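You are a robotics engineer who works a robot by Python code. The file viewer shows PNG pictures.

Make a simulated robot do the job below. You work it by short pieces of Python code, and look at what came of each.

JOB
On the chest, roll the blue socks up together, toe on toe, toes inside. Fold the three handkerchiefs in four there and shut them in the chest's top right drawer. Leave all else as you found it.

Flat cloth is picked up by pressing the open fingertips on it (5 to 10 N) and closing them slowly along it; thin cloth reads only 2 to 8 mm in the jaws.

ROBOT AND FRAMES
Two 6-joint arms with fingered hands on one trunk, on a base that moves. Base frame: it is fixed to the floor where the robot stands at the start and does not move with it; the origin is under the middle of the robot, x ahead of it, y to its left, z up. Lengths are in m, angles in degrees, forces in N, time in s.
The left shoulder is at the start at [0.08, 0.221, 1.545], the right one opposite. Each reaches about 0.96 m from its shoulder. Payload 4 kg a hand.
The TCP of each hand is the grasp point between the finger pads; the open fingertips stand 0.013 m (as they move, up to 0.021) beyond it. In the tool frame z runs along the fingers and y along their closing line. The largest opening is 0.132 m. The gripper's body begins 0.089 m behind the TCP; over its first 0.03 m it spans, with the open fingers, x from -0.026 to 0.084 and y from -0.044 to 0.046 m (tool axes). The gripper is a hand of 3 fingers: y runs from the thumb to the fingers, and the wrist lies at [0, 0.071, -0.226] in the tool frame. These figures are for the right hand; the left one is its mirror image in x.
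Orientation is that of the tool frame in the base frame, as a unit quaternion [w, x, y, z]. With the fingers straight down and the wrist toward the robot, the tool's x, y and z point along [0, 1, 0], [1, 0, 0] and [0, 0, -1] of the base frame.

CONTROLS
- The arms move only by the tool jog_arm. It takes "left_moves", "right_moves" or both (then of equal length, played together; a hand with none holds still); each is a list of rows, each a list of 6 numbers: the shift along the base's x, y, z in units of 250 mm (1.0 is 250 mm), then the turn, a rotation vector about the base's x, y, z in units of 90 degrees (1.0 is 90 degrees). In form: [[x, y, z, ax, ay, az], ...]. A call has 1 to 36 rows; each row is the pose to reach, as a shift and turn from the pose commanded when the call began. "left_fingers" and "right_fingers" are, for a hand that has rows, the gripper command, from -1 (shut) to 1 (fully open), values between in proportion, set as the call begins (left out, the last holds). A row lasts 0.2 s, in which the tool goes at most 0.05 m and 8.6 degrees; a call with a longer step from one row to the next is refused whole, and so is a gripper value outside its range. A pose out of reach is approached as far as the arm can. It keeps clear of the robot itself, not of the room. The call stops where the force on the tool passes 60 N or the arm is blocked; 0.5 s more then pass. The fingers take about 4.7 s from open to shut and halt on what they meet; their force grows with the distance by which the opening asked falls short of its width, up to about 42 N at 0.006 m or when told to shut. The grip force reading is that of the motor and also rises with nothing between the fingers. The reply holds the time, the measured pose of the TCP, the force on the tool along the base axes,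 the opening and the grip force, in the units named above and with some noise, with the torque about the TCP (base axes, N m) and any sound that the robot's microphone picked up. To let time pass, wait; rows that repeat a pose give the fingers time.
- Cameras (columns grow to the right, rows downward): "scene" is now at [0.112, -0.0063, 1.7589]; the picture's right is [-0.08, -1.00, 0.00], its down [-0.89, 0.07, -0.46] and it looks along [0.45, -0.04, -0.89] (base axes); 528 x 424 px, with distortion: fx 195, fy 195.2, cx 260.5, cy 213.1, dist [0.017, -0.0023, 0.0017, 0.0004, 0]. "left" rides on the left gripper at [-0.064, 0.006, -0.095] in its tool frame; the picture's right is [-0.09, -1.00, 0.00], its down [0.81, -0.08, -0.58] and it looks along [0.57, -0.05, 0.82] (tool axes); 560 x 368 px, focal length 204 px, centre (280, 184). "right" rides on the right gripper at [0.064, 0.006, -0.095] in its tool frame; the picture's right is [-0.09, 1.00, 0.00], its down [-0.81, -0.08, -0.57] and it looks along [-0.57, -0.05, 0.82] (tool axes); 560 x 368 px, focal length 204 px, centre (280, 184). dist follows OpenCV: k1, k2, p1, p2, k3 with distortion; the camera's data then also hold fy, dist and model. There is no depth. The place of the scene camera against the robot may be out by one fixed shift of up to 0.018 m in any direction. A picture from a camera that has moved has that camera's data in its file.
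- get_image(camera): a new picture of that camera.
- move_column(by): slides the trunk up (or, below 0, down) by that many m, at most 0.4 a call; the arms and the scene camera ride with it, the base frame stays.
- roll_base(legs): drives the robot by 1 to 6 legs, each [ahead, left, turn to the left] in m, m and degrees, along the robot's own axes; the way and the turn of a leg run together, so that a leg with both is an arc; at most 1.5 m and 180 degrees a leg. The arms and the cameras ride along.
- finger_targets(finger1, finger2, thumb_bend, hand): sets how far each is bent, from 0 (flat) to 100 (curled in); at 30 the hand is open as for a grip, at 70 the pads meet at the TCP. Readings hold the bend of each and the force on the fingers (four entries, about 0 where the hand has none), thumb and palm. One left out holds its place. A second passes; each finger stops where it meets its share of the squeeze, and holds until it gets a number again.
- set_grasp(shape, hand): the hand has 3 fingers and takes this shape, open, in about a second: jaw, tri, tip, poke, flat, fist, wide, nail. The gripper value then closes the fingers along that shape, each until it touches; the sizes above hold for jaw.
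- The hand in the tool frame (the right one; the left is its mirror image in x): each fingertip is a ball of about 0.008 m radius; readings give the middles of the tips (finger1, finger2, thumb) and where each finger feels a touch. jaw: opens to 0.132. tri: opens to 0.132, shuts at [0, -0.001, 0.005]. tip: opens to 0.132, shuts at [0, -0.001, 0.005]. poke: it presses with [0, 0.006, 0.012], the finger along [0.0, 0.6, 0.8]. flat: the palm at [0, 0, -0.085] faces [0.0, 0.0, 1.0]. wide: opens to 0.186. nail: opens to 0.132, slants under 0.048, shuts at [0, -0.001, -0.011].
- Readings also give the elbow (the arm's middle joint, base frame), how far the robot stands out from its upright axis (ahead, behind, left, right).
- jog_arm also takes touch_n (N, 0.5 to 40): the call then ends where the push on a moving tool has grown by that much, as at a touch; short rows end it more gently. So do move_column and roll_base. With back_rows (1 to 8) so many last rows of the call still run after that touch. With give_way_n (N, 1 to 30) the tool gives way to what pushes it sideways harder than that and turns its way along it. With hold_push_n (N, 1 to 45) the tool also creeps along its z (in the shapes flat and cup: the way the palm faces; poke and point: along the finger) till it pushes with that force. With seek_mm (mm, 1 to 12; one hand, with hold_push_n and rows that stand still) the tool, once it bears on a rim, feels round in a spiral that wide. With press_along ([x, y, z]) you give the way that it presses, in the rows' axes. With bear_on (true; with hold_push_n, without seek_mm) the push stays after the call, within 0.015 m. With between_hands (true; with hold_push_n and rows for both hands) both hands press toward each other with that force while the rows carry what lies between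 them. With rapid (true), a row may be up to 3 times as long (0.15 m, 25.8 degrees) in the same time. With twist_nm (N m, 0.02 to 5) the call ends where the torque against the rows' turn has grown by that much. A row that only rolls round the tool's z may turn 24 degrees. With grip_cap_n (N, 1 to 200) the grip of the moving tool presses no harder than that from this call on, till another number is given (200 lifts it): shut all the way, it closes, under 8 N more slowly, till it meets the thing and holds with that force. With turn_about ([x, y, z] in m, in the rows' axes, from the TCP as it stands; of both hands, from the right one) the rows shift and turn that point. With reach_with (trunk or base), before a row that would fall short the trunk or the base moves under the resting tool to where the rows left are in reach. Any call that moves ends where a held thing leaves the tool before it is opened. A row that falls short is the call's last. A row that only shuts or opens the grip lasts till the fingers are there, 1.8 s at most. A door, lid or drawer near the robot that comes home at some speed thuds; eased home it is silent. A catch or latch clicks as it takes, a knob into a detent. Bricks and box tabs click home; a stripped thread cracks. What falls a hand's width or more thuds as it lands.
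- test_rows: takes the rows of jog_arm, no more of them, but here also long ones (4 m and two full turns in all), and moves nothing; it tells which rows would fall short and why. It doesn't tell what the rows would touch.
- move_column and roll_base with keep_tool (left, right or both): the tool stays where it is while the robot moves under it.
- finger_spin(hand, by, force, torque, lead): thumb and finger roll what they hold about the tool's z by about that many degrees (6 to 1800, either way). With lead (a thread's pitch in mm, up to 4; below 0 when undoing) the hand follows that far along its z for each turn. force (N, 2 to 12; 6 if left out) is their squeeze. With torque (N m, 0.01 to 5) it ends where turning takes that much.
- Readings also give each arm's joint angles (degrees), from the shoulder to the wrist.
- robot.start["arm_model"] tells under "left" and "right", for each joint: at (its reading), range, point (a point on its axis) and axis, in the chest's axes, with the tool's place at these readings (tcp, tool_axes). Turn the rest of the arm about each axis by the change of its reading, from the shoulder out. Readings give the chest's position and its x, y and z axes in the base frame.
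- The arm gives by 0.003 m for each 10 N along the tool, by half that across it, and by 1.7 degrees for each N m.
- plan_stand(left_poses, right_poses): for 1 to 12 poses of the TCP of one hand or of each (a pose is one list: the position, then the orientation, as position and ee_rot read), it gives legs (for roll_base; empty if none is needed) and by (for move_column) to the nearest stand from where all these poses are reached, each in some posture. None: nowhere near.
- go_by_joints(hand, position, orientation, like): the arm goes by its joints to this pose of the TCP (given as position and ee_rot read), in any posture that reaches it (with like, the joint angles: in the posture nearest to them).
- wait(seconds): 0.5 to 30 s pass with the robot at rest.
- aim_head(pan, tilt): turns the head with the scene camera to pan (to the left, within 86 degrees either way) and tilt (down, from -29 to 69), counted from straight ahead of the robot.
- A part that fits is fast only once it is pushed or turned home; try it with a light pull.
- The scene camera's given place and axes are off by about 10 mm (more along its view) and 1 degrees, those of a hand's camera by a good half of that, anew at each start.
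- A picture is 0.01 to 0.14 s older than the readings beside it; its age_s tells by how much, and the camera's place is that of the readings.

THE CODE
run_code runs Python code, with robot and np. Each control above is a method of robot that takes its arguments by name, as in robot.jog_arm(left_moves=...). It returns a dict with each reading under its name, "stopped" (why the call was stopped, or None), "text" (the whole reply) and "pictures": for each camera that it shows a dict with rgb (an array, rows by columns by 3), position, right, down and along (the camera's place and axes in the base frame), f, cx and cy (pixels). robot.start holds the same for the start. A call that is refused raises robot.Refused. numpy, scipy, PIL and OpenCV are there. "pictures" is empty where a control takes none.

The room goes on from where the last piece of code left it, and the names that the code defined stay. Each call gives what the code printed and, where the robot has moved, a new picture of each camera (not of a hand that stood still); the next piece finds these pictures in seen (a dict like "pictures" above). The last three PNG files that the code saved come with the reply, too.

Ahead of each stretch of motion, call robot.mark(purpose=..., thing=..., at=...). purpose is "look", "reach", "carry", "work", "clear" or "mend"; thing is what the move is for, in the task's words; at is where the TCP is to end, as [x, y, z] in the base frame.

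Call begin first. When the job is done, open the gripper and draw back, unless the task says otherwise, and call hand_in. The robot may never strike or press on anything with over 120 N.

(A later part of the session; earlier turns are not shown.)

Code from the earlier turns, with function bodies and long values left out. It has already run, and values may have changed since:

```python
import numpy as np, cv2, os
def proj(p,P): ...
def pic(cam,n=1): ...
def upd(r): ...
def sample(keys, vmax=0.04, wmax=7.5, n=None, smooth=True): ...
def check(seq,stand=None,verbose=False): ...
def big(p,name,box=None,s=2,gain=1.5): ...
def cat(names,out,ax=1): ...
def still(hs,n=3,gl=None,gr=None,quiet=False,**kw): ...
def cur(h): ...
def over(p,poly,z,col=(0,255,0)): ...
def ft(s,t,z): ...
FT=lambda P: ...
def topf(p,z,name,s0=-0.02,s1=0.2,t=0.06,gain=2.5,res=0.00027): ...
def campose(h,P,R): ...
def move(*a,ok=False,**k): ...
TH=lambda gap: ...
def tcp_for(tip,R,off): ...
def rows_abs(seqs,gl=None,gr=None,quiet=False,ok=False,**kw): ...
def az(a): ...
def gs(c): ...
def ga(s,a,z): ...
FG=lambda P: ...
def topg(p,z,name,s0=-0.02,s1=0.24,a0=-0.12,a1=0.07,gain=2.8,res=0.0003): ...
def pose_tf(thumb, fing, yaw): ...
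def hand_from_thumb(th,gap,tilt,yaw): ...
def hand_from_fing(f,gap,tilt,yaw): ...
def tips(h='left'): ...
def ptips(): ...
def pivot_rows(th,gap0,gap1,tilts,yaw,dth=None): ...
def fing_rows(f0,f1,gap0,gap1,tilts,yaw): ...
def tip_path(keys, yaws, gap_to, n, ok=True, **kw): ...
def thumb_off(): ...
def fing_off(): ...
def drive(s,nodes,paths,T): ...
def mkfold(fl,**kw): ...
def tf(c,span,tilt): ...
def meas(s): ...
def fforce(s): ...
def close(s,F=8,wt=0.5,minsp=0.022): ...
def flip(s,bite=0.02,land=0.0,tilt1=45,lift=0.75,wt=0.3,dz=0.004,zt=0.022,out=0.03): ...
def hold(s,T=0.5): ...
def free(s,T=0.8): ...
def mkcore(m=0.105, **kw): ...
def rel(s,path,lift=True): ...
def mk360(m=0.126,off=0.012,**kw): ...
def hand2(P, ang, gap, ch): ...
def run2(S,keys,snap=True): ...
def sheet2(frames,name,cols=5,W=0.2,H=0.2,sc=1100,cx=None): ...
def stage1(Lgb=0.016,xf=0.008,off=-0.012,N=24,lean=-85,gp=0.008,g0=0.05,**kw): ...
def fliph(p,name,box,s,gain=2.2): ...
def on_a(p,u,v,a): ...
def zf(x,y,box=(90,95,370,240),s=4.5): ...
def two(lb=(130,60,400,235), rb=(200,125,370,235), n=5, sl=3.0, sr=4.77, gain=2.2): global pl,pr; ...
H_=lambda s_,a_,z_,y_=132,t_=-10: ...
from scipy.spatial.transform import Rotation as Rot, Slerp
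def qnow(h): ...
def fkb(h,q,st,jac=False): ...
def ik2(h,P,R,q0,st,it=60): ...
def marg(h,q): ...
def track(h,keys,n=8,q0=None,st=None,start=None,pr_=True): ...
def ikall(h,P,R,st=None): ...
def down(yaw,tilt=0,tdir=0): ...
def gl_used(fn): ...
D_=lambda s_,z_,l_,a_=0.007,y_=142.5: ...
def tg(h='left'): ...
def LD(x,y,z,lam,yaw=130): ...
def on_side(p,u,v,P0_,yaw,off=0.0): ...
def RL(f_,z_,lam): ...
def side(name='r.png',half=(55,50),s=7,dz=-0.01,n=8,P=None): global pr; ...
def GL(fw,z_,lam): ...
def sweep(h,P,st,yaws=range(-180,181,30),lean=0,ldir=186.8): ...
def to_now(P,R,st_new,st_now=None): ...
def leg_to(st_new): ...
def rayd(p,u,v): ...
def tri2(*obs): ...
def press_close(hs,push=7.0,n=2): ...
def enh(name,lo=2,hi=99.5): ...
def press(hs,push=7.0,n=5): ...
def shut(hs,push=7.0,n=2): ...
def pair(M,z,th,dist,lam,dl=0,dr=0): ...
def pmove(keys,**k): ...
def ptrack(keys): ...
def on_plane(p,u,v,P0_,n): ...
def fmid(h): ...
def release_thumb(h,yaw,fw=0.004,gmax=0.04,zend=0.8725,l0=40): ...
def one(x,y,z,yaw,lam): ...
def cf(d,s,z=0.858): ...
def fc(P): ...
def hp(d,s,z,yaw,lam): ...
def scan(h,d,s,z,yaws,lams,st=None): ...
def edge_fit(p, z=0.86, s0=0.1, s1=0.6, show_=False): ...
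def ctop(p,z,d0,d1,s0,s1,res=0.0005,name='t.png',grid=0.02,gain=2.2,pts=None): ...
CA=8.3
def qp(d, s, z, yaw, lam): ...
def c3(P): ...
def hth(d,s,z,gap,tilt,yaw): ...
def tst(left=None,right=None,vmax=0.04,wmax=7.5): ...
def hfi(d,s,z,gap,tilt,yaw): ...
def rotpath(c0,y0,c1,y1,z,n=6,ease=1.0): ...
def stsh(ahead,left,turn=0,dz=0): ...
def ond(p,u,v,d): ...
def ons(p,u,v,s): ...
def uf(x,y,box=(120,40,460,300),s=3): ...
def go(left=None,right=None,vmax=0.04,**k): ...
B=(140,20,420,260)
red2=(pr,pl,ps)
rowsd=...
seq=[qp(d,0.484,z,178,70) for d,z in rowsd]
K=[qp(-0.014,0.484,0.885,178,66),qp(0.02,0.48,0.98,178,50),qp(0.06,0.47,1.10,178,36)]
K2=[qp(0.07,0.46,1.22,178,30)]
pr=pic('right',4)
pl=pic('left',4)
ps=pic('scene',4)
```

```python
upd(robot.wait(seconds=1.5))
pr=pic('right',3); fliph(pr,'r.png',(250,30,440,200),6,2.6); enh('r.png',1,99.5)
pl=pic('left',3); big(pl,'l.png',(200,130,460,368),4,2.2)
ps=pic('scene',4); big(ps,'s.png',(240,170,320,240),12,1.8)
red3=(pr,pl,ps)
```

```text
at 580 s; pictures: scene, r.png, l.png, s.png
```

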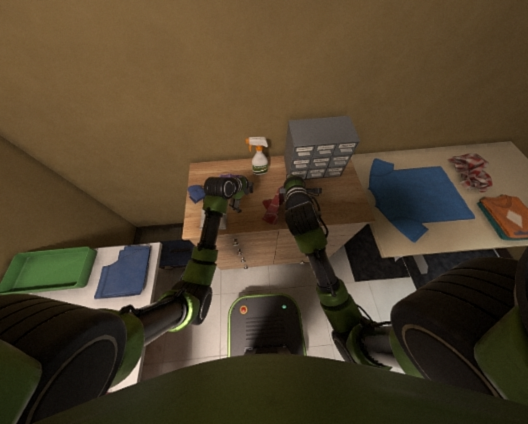

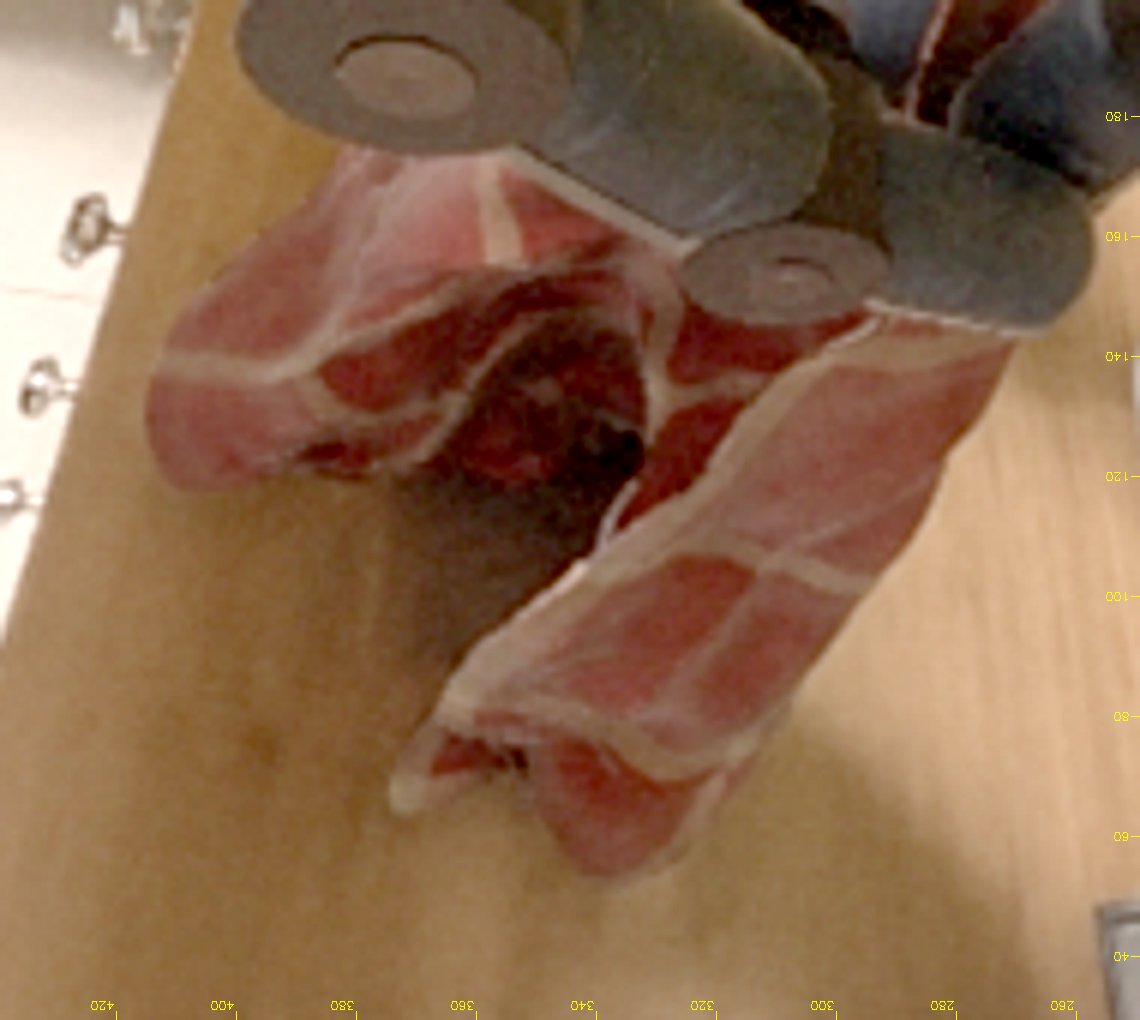

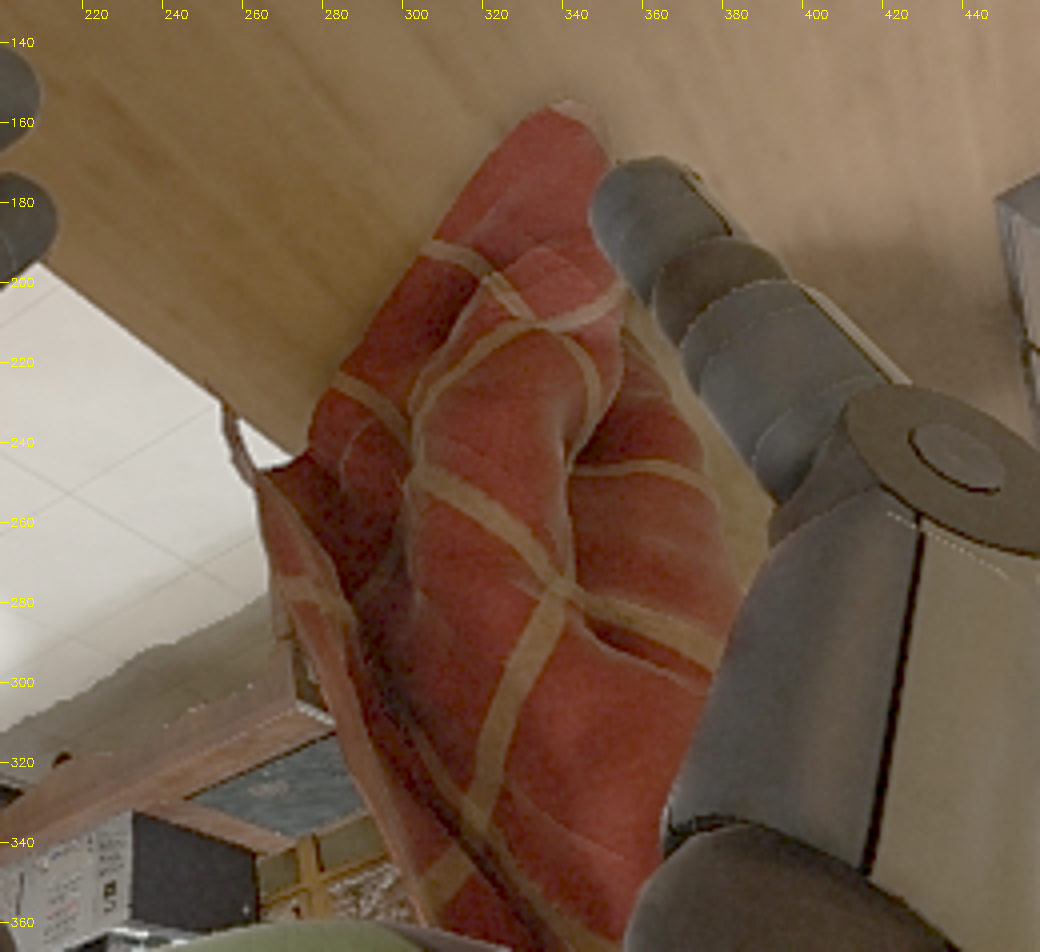

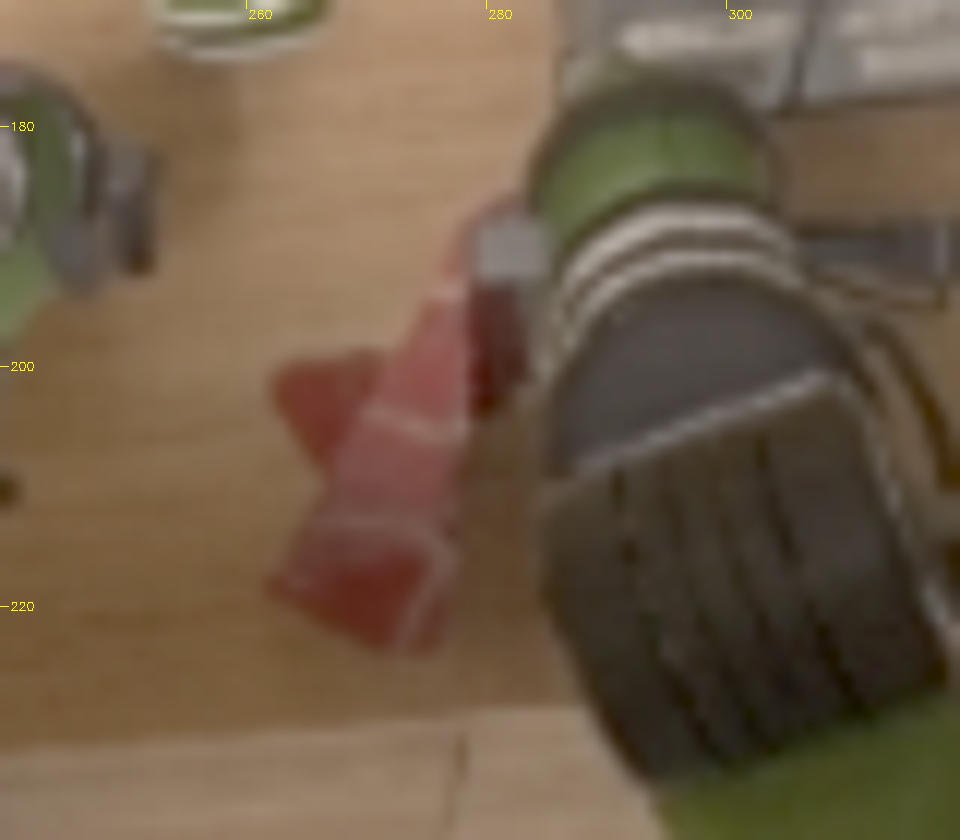

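```python
ims=[]
for i in range(6):
    pl=pic('left',1); big(pl,'l%d.png'%i,(225,200,315,330),4,2.2); ims.append('l%d.png'%i)
cat(ims,'l.png')
ps=pic('scene',8); big(ps,'s.png',(250,180,300,235),16,1.8)
pr=pic('right',3); fliph(pr,'r.png',(330,90,440,200),8,2.6); enh('r.png',1,99.5)
red3=(pr,pl,ps); print(c3(pl['position']),c3(pr['position']),c3(ps['position']))
```

```text
[0.1353 0.2376 1.0585] [-0.0056  0.531   1.1755] [-0.3433  0.346   1.6843]
at 580 s; pictures: s.png, r.png
```

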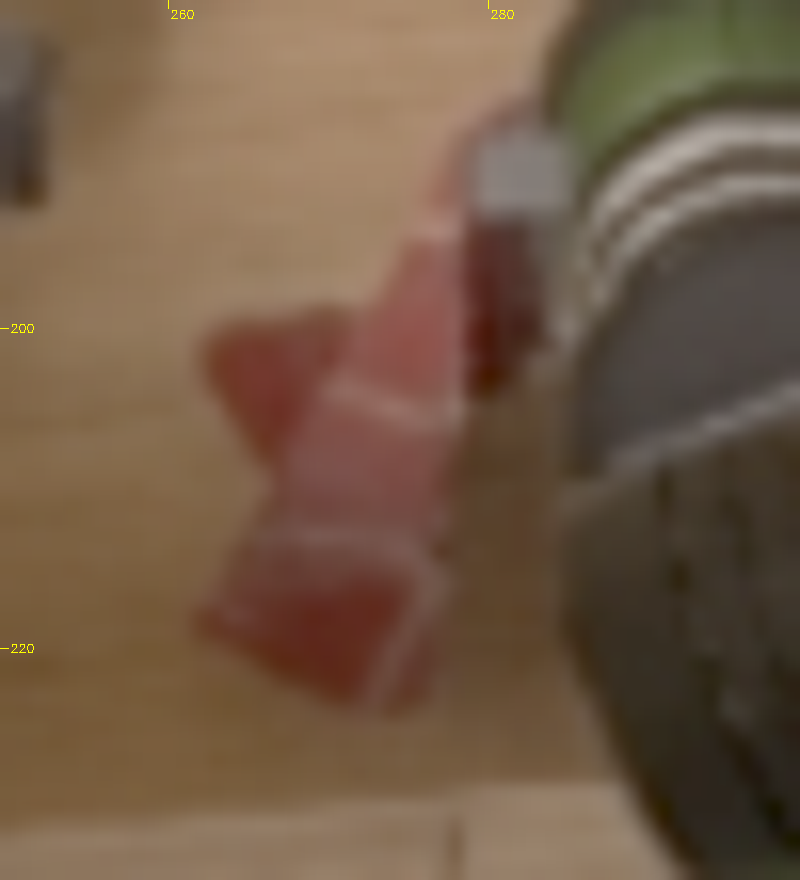

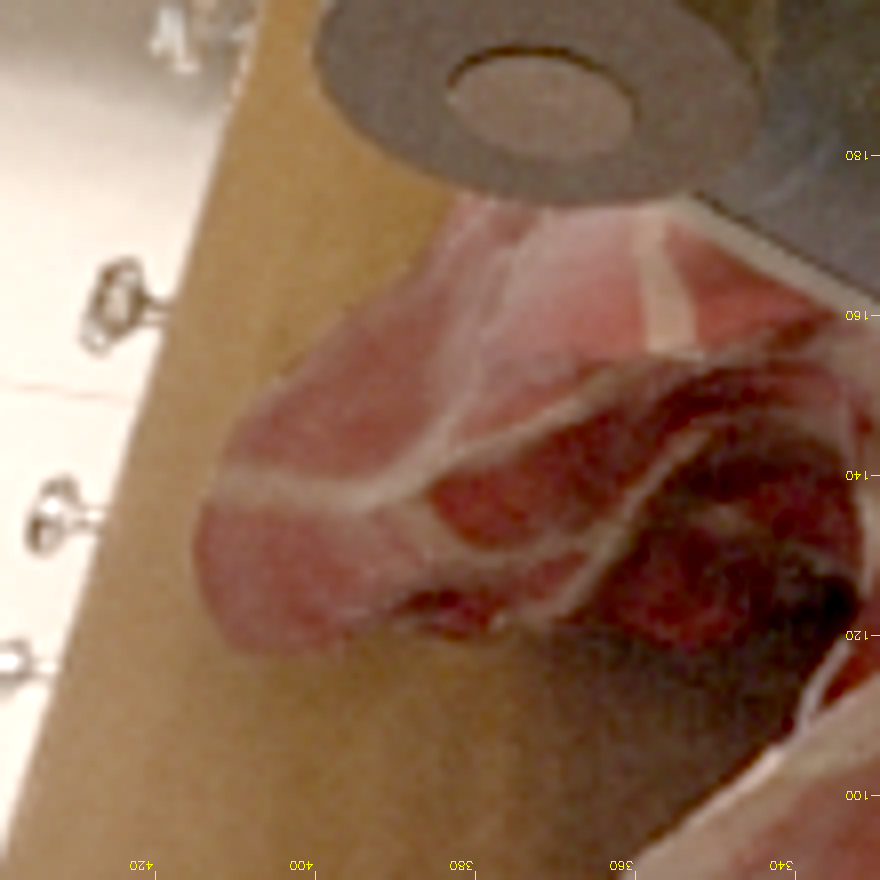

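View l.png

```text
The path l.png is not an absolute path, it should start with `/`. Maybe you meant /l.png?
```

```python
ims=[]
for i in range(4):
    pl=pic('left',1); big(pl,'l%d.png'%i,(235,200,305,330),4,2.2); ims.append('l%d.png'%i)
cat(ims,'lstrip.png')
pr,_,ps=red3
X,e=tri2((pl,251,225),(ps,261.3,218)); print(c3(X),e)
# scene-camera offset, judged by the left thumb tip
print('thumb in scene',proj(ps,tips('left')[2]),'fingers',proj(ps,np.array(tips('left')[:2])))
X2,e=tri2((pl,262,247),(pr,415,132)); print('bottom of flap',c3(X2),e, proj(ps,X2))
print('C1 in right',proj(pr,X))
```

```text
[0.0305 0.383  0.8927] [0.0063, 0.0063]
thumb in scene [[246.2129 188.4452]] fingers [[230.6343 205.0771]
 [234.8937 207.9816]]
bottom of flap [0.0126 0.424  0.8875] [0.0035, 0.0035] [[269.7795 222.2406]]
C1 in right [[393.8197 162.2061]]
at 580 s; pictures: lstrip.png
```

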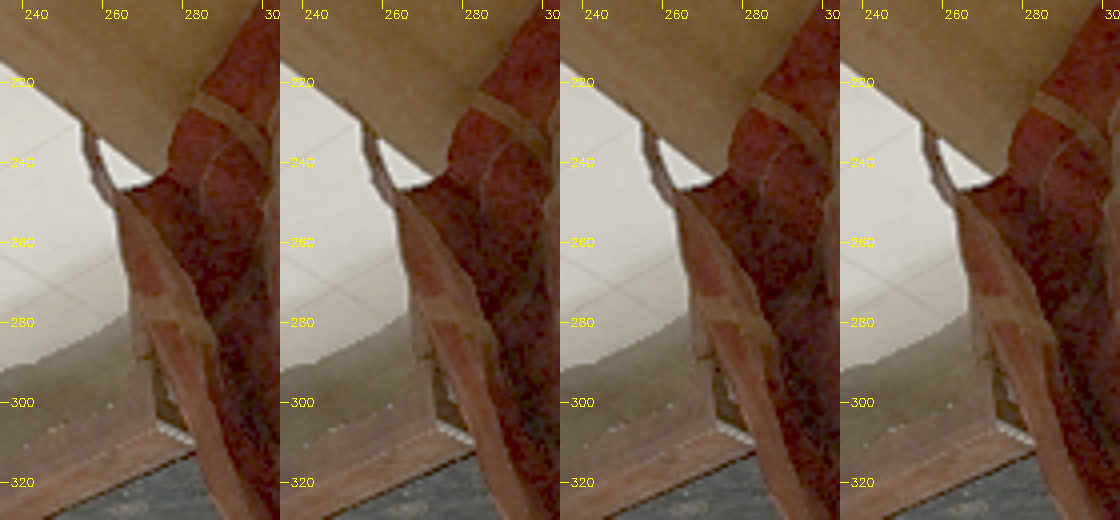

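```python
SO=np.array([4.0,2.6])
def sc(u,v): return (ps,u-SO[0],v-SO[1])
X,e=tri2((pl,251,225),sc(261.5,218)); print('C1',c3(X),e,'in right',proj(pr,X))
for nm,a,b in [('edgeB stripe',(272.5,223.3),(413,139)),('stripe cross',(276,214.5),(394,138)),('2nd stripe right',(278,205),(356,155))]:
    X,e=tri2(sc(*a),(pr,*b)); print(nm,c3(X),e,'in left',proj(pl,X))
for nm,a,b in [('hemA stripe1',(265.5,212.7),(258,251)),('hemA stripe2',(270.3,203.5),(269,277)),('hemA stripe3',(276,193.5),(307,351))]:
    X,e=tri2(sc(*a),(pl,*b)); print(nm,c3(X),e,'in right',proj(pr,X))
```

```text
C1 [0.0393 0.3684 0.9075] [0.0042, 0.0042] in right [[382.1851 174.91  ]]
edgeB stripe [0.0161 0.4191 0.8955] [0.0011, 0.0011] in left [[265.0216 248.505 ]]
stripe cross [0.0315 0.4355 0.9439] [0.0033, 0.0033] in left [[288.8571 285.3765]]
2nd stripe right [0.048  0.4405 1.0013] [0.0005, 0.0005] in left [[319.4674 344.0189]]
hemA stripe1 [0.043  0.3824 0.9375] [0.0106, 0.0106] in right [[374.2404 176.1266]]
hemA stripe2 [0.0562 0.3968 0.9701] [0.0232, 0.0232] in right [[355.5952 176.4672]]
hemA stripe3 [0.0651 0.4236 1.0226] [0.0233, 0.0233] in right [[328.9105 176.9169]]
at 580 s; pictures: none, as the robot has not moved
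```

```python
def rp(d,s,z,yaw,lam,rho,back=0.0):
    # pinch-point pose, rolled about the horizontal closing direction; rho>0 points the fingers toward az(yaw+90)
    P,R=hp(d,s,z,yaw,lam)
    Rr=Rot.from_rotvec(az(yaw+CA)*np.radians(rho)).as_matrix(); R2=Rr@R
    return (P-R2@np.array([0,0,0.005+back]),R2)
P,R=rp(0.0355,0.386,0.92,152,0,62); print(R[:,2],az(242+CA),'cam',c3(P+R@np.array([-0.064,0.006,-0.095])),'mount',c3(P+R@np.array([-0.084,0,-0.089])))
for yaw,lam,rho in [(152,0,62),(152,10,62),(152,0,50),(145,0,62),(152,15,70)]:
    K=[rp(0.0355,0.386,0.935,(yaw+140)/2,(8+lam)/2,rho*0.6,0.08),rp(0.0355,0.386,0.92,yaw,lam,rho,0.055),rp(0.0355,0.386,0.92,yaw,lam,rho)]
    print(yaw,lam,rho,tst(K,None)); o=track('left',K)
```

```text
[-0.2976 -0.8313 -0.4695] [-0.3371 -0.9415  0.    ] cam [0.0858 0.2787 0.9104] mount [0.093  0.2779 0.89  ]
152 0 62 every row is in reach
   left [0.605 0.312 1.003] [ -7   9  99  45 -76 172] err 0.000 dq 3 margin 0 elbow [0.25 0.47 1.11] wrist [0.58 0.47 1.18]
   left [0.606 0.313 0.948] [  0  13  73  69 -73 164] err 0.000 dq 4 margin 1 elbow [0.27 0.48 1.11] wrist [0.61 0.52 1.05]
   left [0.589 0.267 0.922] [ -6  11  72  70 -66 162] err 0.000 dq 1 margin 8 elbow [0.26 0.47 1.11] wrist [0.59 0.48 1.03]
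152 10 62 every row is in reach
   left [0.598 0.315 1.002] [ -6   5 103  47 -72 171] err 0.000 dq 4 margin 1 elbow [0.22 0.47 1.1 ] wrist [0.56 0.48 1.17]
   left [0.596 0.316 0.948] [  1   5  82  72 -65 163] err 0.000 dq 3 margin 2 elbow [0.22 0.48 1.1 ] wrist [0.56 0.53 1.05]
   left [0.588 0.268 0.922] [ -6   4  79  74 -57 161] err 0.000 dq 1 margin 9 elbow [0.21 0.47 1.1 ] wrist [0.55 0.48 1.02]
152 0 50 left hand would fall short: row 5, 6 (row 5: joint 6 at its end (1 is at the shoulder); short by 0.003 m and 3.0 degrees; another posture of the arm r
   left [0.601 0.304 1.008] [-11   8 104  38 -76 174] err 0.000 dq 2 margin -2 elbow [0.24 0.46 1.11] wrist [0.57 0.44 1.2 ]
   left [0.603 0.306 0.959] [ -4  10  85  56 -71 170] err 0.000 dq 3 margin -1 elbow [0.25 0.48 1.11] wrist [0.6  0.49 1.1 ]
   left [0.589 0.267 0.923] [ -9   8  82  57 -64 168] err 0.000 dq 1 margin 3 elbow [0.24 0.47 1.1 ] wrist [0.58 0.45 1.07]
145 0 62 every row is in reach
   left [0.608 0.311 1.003] [ -7  11  96  47 -78 169] err 0.000 dq 4 margin 3 elbow [0.26 0.47 1.11] wrist [0.6  0.47 1.18]
   left [0.612 0.31  0.948] [ -1  19  65  70 -78 159] err 0.000 dq 5 margin 4 elbow [0.3  0.49 1.13] wrist [0.64 0.52 1.05]
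   left [0.59  0.267 0.922] [ -6  15  66  71 -72 158] err 0.000 dq 1 margin 13 elbow [0.28 0.47 1.12] wrist [0.62 0.48 1.03]
152 15 70 every row is in reach
   left [0.597 0.321 0.997] [ -3   4 101  53 -70 169] err 0.000 dq 4 margin 3 elbow [0.21 0.47 1.1 ] wrist [0.55 0.5  1.15]
   left [0.592 0.32  0.94 ] [  3   4  77  82 -62 159] err 0.000 dq 4 margin 4 elbow [0.21 0.48 1.1 ] wrist [0.54 0.54 1.01]
   left [0.588 0.268 0.922] [ -4   3  75  85 -54 157] err 0.000 dq 1 margin 13 elbow [0.21 0.47 1.1 ] wrist [0.53 0.49 0.99]
at 580 s; pictures: scene
```

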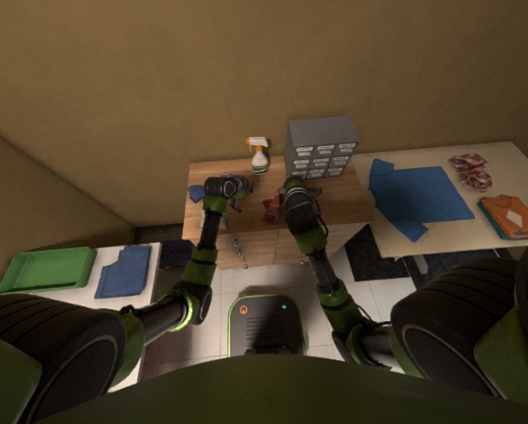

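```python
G=(0.0355,0.386,0.921); ya,la,ro=147,5,64
K=[rp(G[0],G[1],0.935,142,7,38,0.085),rp(*G,ya,la,ro,0.055)]
robot.mark(purpose='reach',thing='red handkerchief (second corner)',at=[float(v) for v in rp(*G,ya,la,ro)[0]])
r=go(K,None,0.035,gl=0.05)
pl=pic('left',3); big(pl,'l.png',(150,60,450,330),3.5,2.2)
ps=pic('scene',8); big(ps,'s.png',(235,180,300,240),14,1.8)
pr=pic('right',3); fliph(pr,'r.png',(310,90,460,230),6,2.6)
red4=(pr,pl,ps); print([c3(t) for t in tips('left')],proj(ps,np.array(tips('left')))+SO)
```

```text
t 583.2 stopped None stand [0.093, 0.2392, 6.9] 1.4703
  left [0.6057 0.3134 0.9468] yaw 160 z [-0.29 -0.85 -0.44] F [-2.1, -1.1, -1.5] gap 0.0504 gf 0.0 ff [0.0, 0.0, 0.0, 0.0, 0.0, 0.0] q [0.5, 12.8, 0.0, 72.1, 72.5, -72.7, 161.0]
[array([0.0318, 0.3228, 0.9325]), array([0.0267, 0.3319, 0.9536]), array([0.0889, 0.3576, 0.9466])] [[250.3381 218.6262]
 [252.2702 217.2945]
 [257.1742 204.8187]]
at 583 s; pictures: scene, left, l.png, s.png, r.png
```

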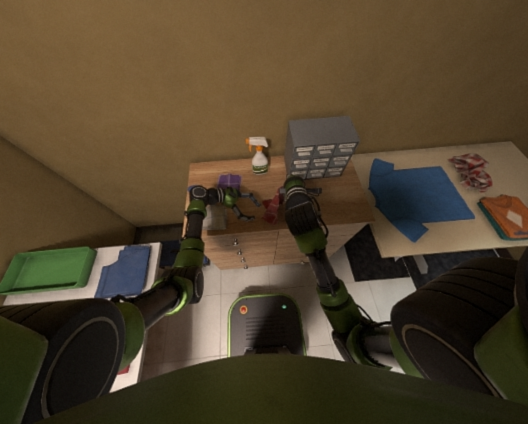

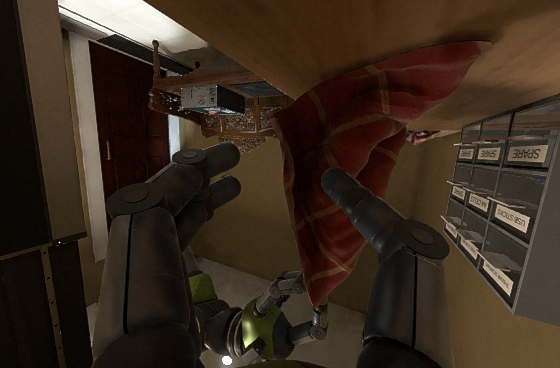

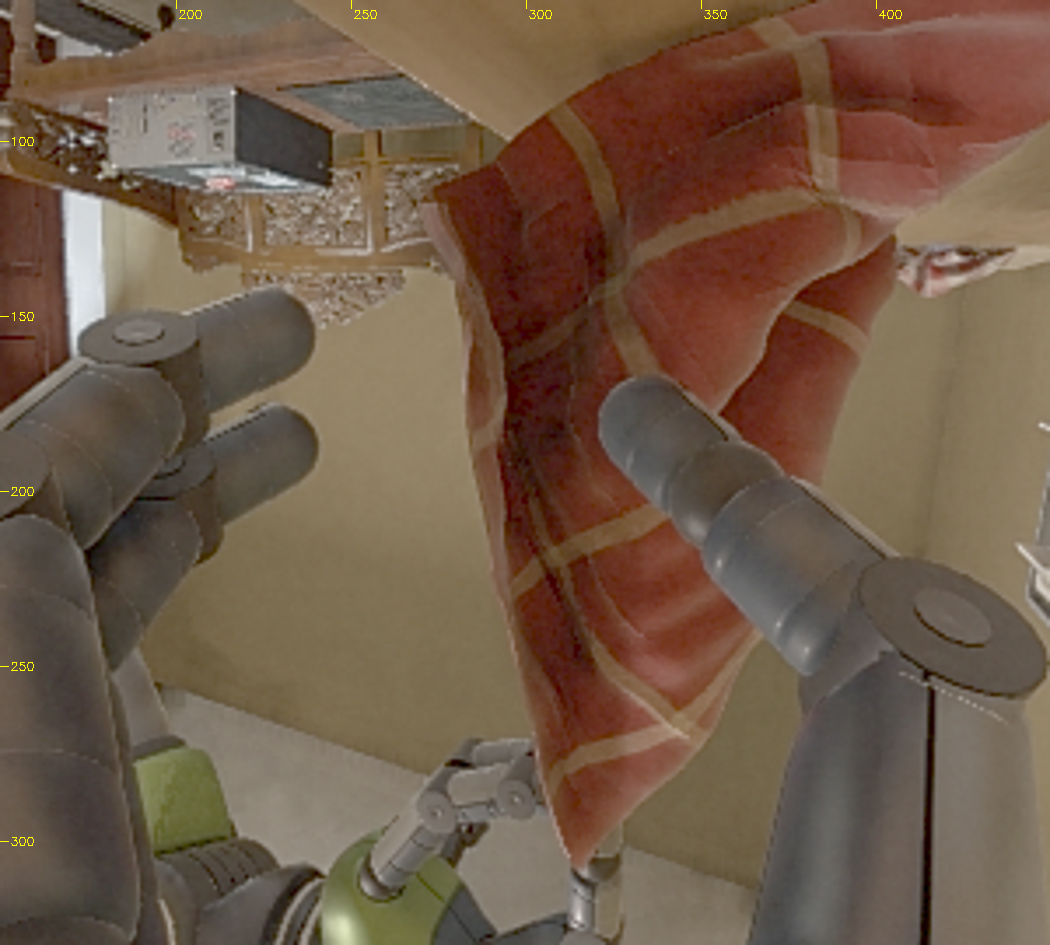

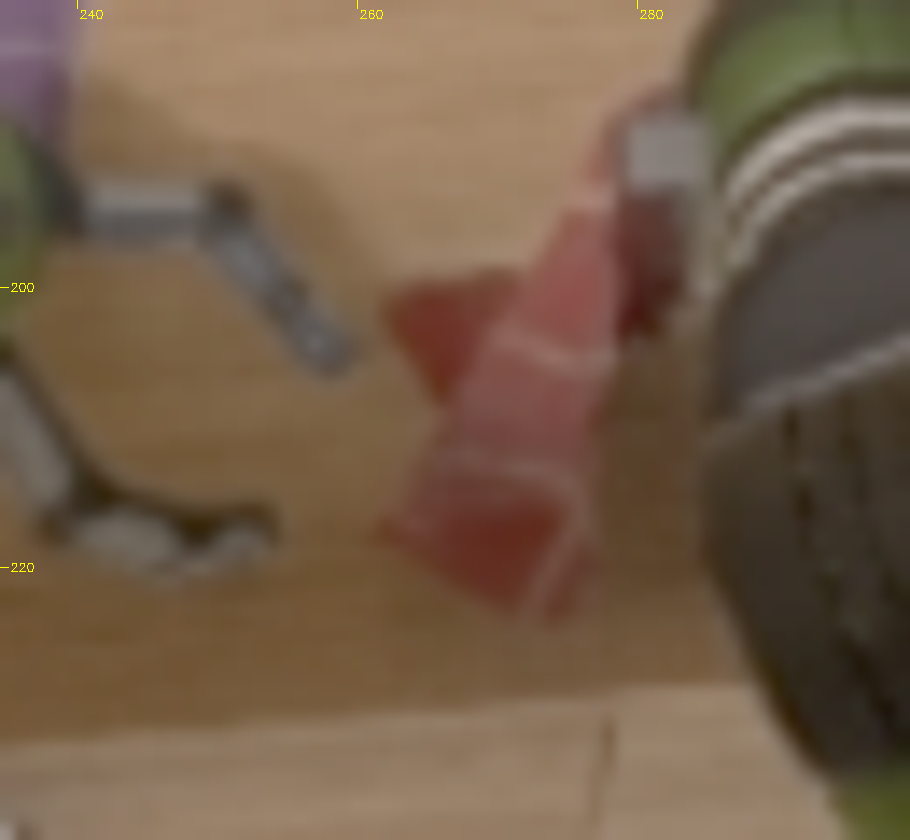

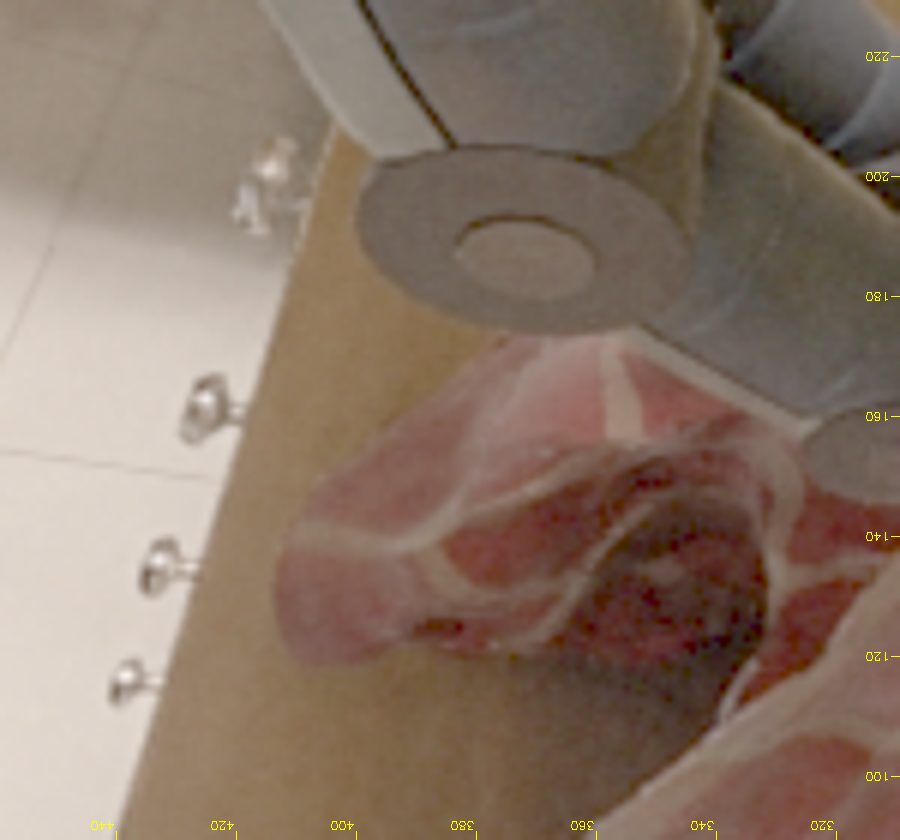

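```python
pl0=red3[1]; pl=red4[1]; ps=red4[2]
big(pic('left',6),'l.png',(250,95,320,200),9,2.4)
for uv in [(271,118),(274,113),(277,120)]:
    X,e=tri2((pl0,251,225),(pl,*uv)); X3,e3=tri2((pl,*uv),(ps,261.5-SO[0],217.5-SO[1])); print(uv,c3(X),e,c3(X3),e3)
P,R=rp(*G,ya,la,ro); Pp=P+R@np.array([0,0,0.005]); print('pinch in left now',proj(pl,Pp))
X,e=tri2((pl,286,185),(ps,266-SO[0],212.5-SO[1])); print('hemA stripe1',c3(X),e)
X,e=tri2((pl,296,231),(ps,270.3-SO[0],203.5-SO[1])); print('hemA stripe2',c3(X),e)
```

```text
(271, 118) [0.0393 0.3626 0.9094] [0.0001, 0.0001] [0.0396 0.3697 0.9101] [0.004, 0.004]
(274, 113) [0.0382 0.3659 0.9057] [0.0014, 0.0014] [0.0415 0.37   0.9066] [0.0038, 0.0038]
(277, 120) [0.0424 0.3613 0.9114] [0.002, 0.002] [0.0417 0.3709 0.9103] [0.0018, 0.0018]
pinch in left now [[279.9178 138.0452]]
hemA stripe1 [0.0406 0.3912 0.9592] [0.0001, 0.0001]
hemA stripe2 [0.0494 0.4091 1.0071] [0.0042, 0.0042]
at 583 s; pictures: l.png
```

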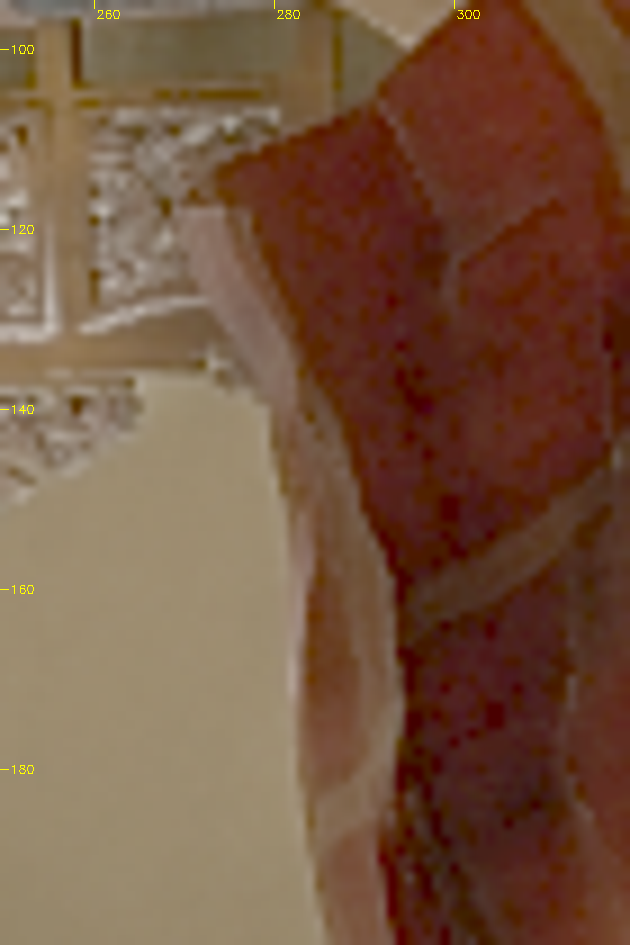

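```python
G=(0.0345,0.3865,0.921)
seq=[rp(*G,ya,la,ro,b) for b in (0.043,0.027,0.012,0.003,0,0,0,0,0,0,0)]
r=rows_abs({'left':seq},gl=0.0)
pl=pic('left',3); big(pl,'l.png',(170,60,430,330),3.5,2.2)
ps=pic('scene',6); big(ps,'s.png',(235,180,300,240),12,1.8)
print([c3(t) for t in tips('left')])
```

```text
t 586.1 stopped None stand [0.093, 0.2392, 6.9] 1.4703
  left [0.5881 0.2662 0.9226] yaw 160 z [-0.29 -0.85 -0.44] F [-1.8, -0.8, -1.8] gap 0.0 gf 17.2 ff [0.1, 0.0, 0.0, 0.1, 0.0, 0.0] q [-5.4, 10.1, 0.0, 71.4, 73.7, -66.2, 159.5]
[array([0.0324, 0.3808, 0.9095]), array([0.0256, 0.3905, 0.9303]), array([0.0414, 0.3916, 0.9206])]
at 587 s; pictures: scene, left, l.png, s.png
```

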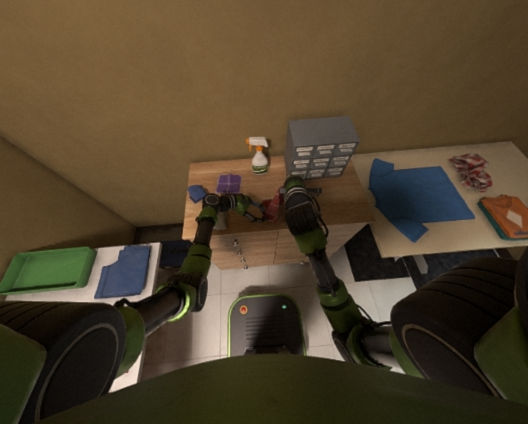

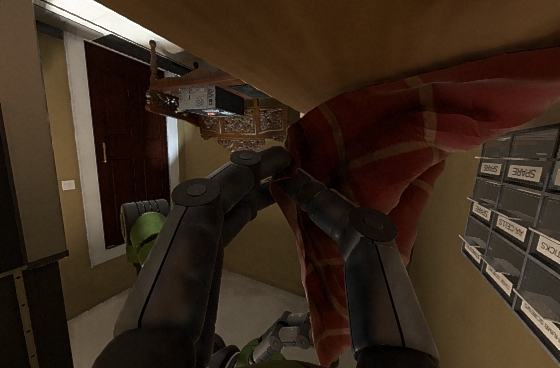

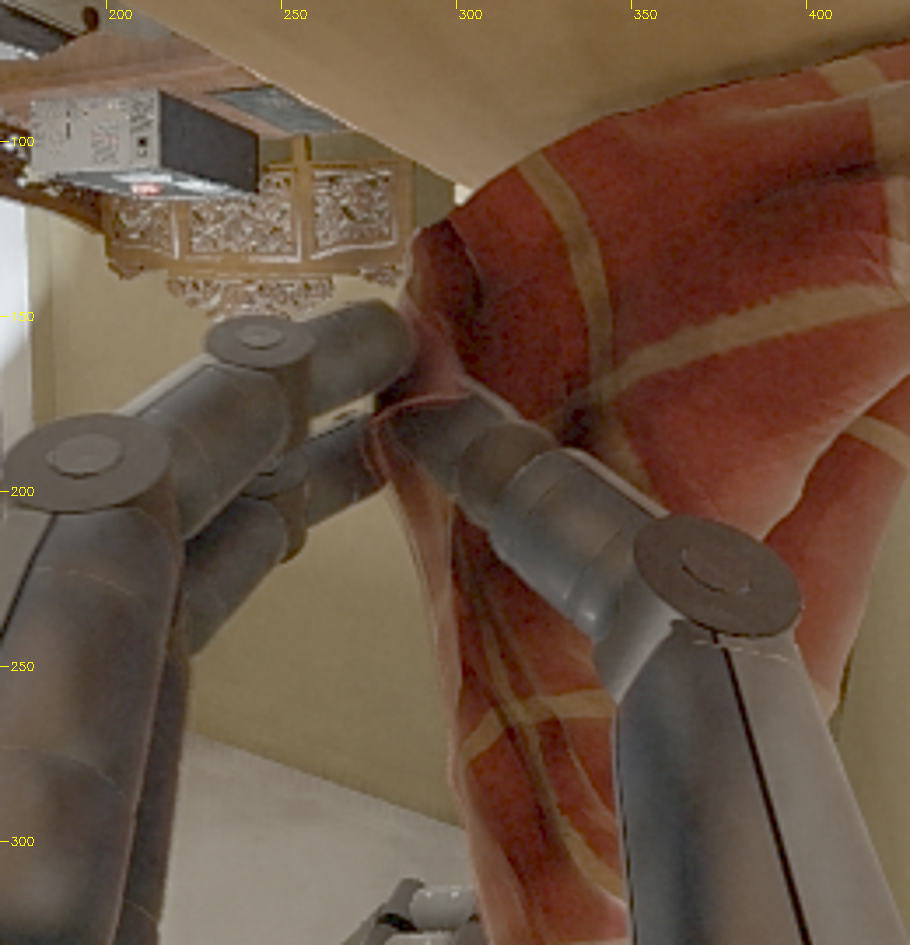

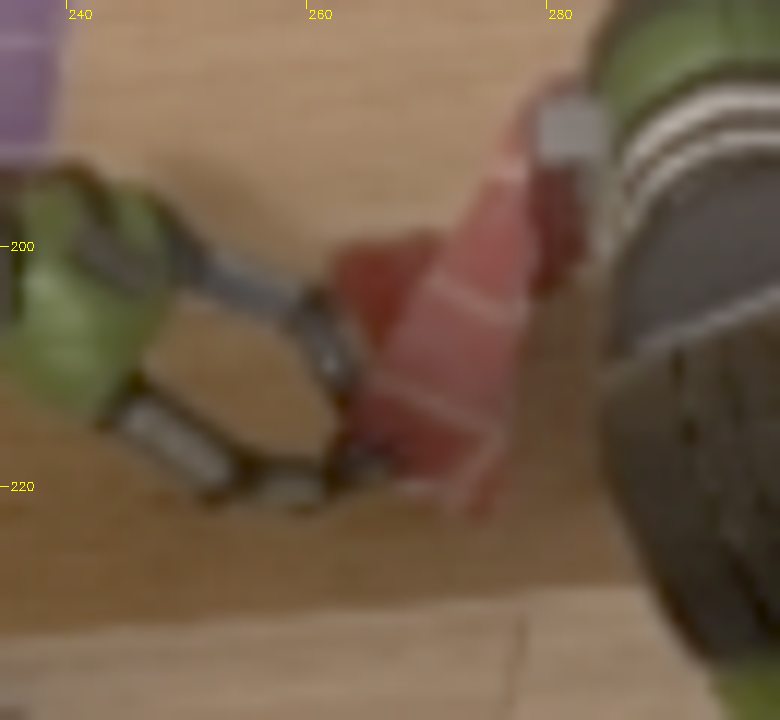

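```python
import linecache,re
ks=sorted([k for k in linecache.cache if re.fullmatch(r'code\d+',k)],key=lambda k:int(k[4:]))
print(len(ks),ks[-3:])
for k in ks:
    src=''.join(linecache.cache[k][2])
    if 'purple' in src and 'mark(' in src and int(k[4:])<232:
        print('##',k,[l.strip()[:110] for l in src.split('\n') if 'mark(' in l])
```

```text
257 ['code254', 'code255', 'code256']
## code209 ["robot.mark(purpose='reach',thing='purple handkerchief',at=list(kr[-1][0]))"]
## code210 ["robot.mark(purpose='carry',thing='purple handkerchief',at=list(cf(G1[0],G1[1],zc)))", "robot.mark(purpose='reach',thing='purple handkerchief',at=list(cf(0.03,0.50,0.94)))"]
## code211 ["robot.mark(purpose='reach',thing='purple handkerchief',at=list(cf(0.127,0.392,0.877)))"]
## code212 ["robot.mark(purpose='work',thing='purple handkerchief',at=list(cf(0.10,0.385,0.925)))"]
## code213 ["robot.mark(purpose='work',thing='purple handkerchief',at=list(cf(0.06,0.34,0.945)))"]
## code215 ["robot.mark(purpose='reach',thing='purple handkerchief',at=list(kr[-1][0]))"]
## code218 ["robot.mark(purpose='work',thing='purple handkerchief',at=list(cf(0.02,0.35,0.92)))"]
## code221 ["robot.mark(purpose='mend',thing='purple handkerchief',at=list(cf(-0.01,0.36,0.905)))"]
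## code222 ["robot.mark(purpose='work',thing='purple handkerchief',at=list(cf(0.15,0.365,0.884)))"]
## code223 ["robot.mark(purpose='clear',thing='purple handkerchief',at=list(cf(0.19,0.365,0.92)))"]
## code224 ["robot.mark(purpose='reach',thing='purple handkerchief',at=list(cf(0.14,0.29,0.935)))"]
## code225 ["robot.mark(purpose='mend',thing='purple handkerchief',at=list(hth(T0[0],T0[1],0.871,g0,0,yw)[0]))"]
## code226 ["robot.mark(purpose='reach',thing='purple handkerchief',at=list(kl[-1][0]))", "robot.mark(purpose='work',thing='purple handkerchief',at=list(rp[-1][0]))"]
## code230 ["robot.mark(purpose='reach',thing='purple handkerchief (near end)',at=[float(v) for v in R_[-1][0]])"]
at 587 s; pictures: none, as the robot has not moved
```

```python
KL=[rp(0.05,0.325,0.978,143,14,44),rp(0.09,0.287,1.06,141,26,22),rp(0.14,0.276,1.125,142,38,2)]
KR=[qp(0.07,0.473,1.105,176,37),qp(0.10,0.476,1.118,174,40),qp(0.14,0.477,1.125,172,42)]
print(tst(KL,KR,0.03)); o=track('left',KL); o=track('right',KR)
sq=sample({'left':[cur('left')]+KL,'right':[cur('right')]+KR},0.03,7.5)
print([round(float(np.linalg.norm((a[0]+a[1][:,2]*0.005)-(b[0]+b[1][:,2]*0.005))),3) for a,b in zip(sq['left'],sq['right'])])
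```

```text
every row is in reach
   left [0.594 0.329 0.981] [ -1   4  97  58 -70 163] err 0.000 dq 4 margin 9 elbow [0.21 0.48 1.1 ] wrist [0.55 0.51 1.13]
   left [0.626 0.372 1.064] [ -1   2 115  47 -67 160] err 0.000 dq 3 margin 9 elbow [0.2  0.48 1.1 ] wrist [0.52 0.51 1.22]
   left [0.673 0.389 1.129] [ -4   3 122  40 -57 150] err 0.000 dq 2 margin 13 elbow [0.2  0.47 1.1 ] wrist [0.51 0.49 1.26]
   right [0.632 0.182 1.109] [ -23  -11  133  -32  -52 -152] err 0.000 dq 1 margin 13 elbow [0.17 0.01 1.1 ] wrist [0.44 0.17 1.25]
   right [0.661 0.183 1.122] [ -22   -7  130  -35  -50 -151] err 0.000 dq 0 margin 14 elbow [0.19 0.03 1.09] wrist [0.46 0.18 1.25]
   right [0.701 0.188 1.129] [ -21   -2  125  -37  -49 -149] err 0.000 dq 1 margin 17 elbow [0.23 0.04 1.09] wrist [0.5  0.19 1.25]
[0.197, 0.196, 0.196, 0.196, 0.196, 0.197, 0.198, 0.199, 0.2, 0.201, 0.201]
at 587 s; pictures: scene
```

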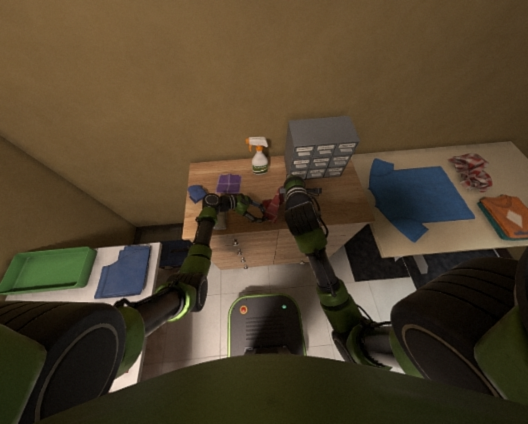

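```python
robot.mark(purpose='work',thing='red handkerchief (spread it flat)',at=[float(v) for v in KL[-1][0]])
r=go(KL,KR,0.03)
pl=pic('left',2); big(pl,'l.png',(100,0,460,330),2.8,2.2)
pr=pic('right',2); fliph(pr,'r.png',(100,0,460,330),2.8,2.4)
ps=pic('scene',4); big(ps,'s.png',(190,140,340,250),7,1.8)
```

```text
t 589.7 stopped None stand [0.093, 0.2392, 6.9] 1.4703
  left [0.6723 0.3879 1.1288] yaw 152 z [ 0.52 -0.33 -0.79] F [-0.8, -0.2, -1.8] gap 0.0 gf 20.0 ff [0.0, 0.0, 0.1, 0.1, 0.0, 0.0] q [-4.1, 2.3, 0.0, 122.9, 39.4, -56.2, 150.1]
  right [0.7011 0.1874 1.1283] yaw -179 z [ 0.67  0.   -0.74] F [0.3, 0.6, 0.3] gap 0.0 gf 19.5 ff [0.0, 0.1, 0.1, 0.0, 0.0, 0.1] q [-20.8, -2.3, 0.0, 125.2, -37.6, -48.0, -149.2]
at 590 s; pictures: scene, right, left, l.png, r.png, s.png
```

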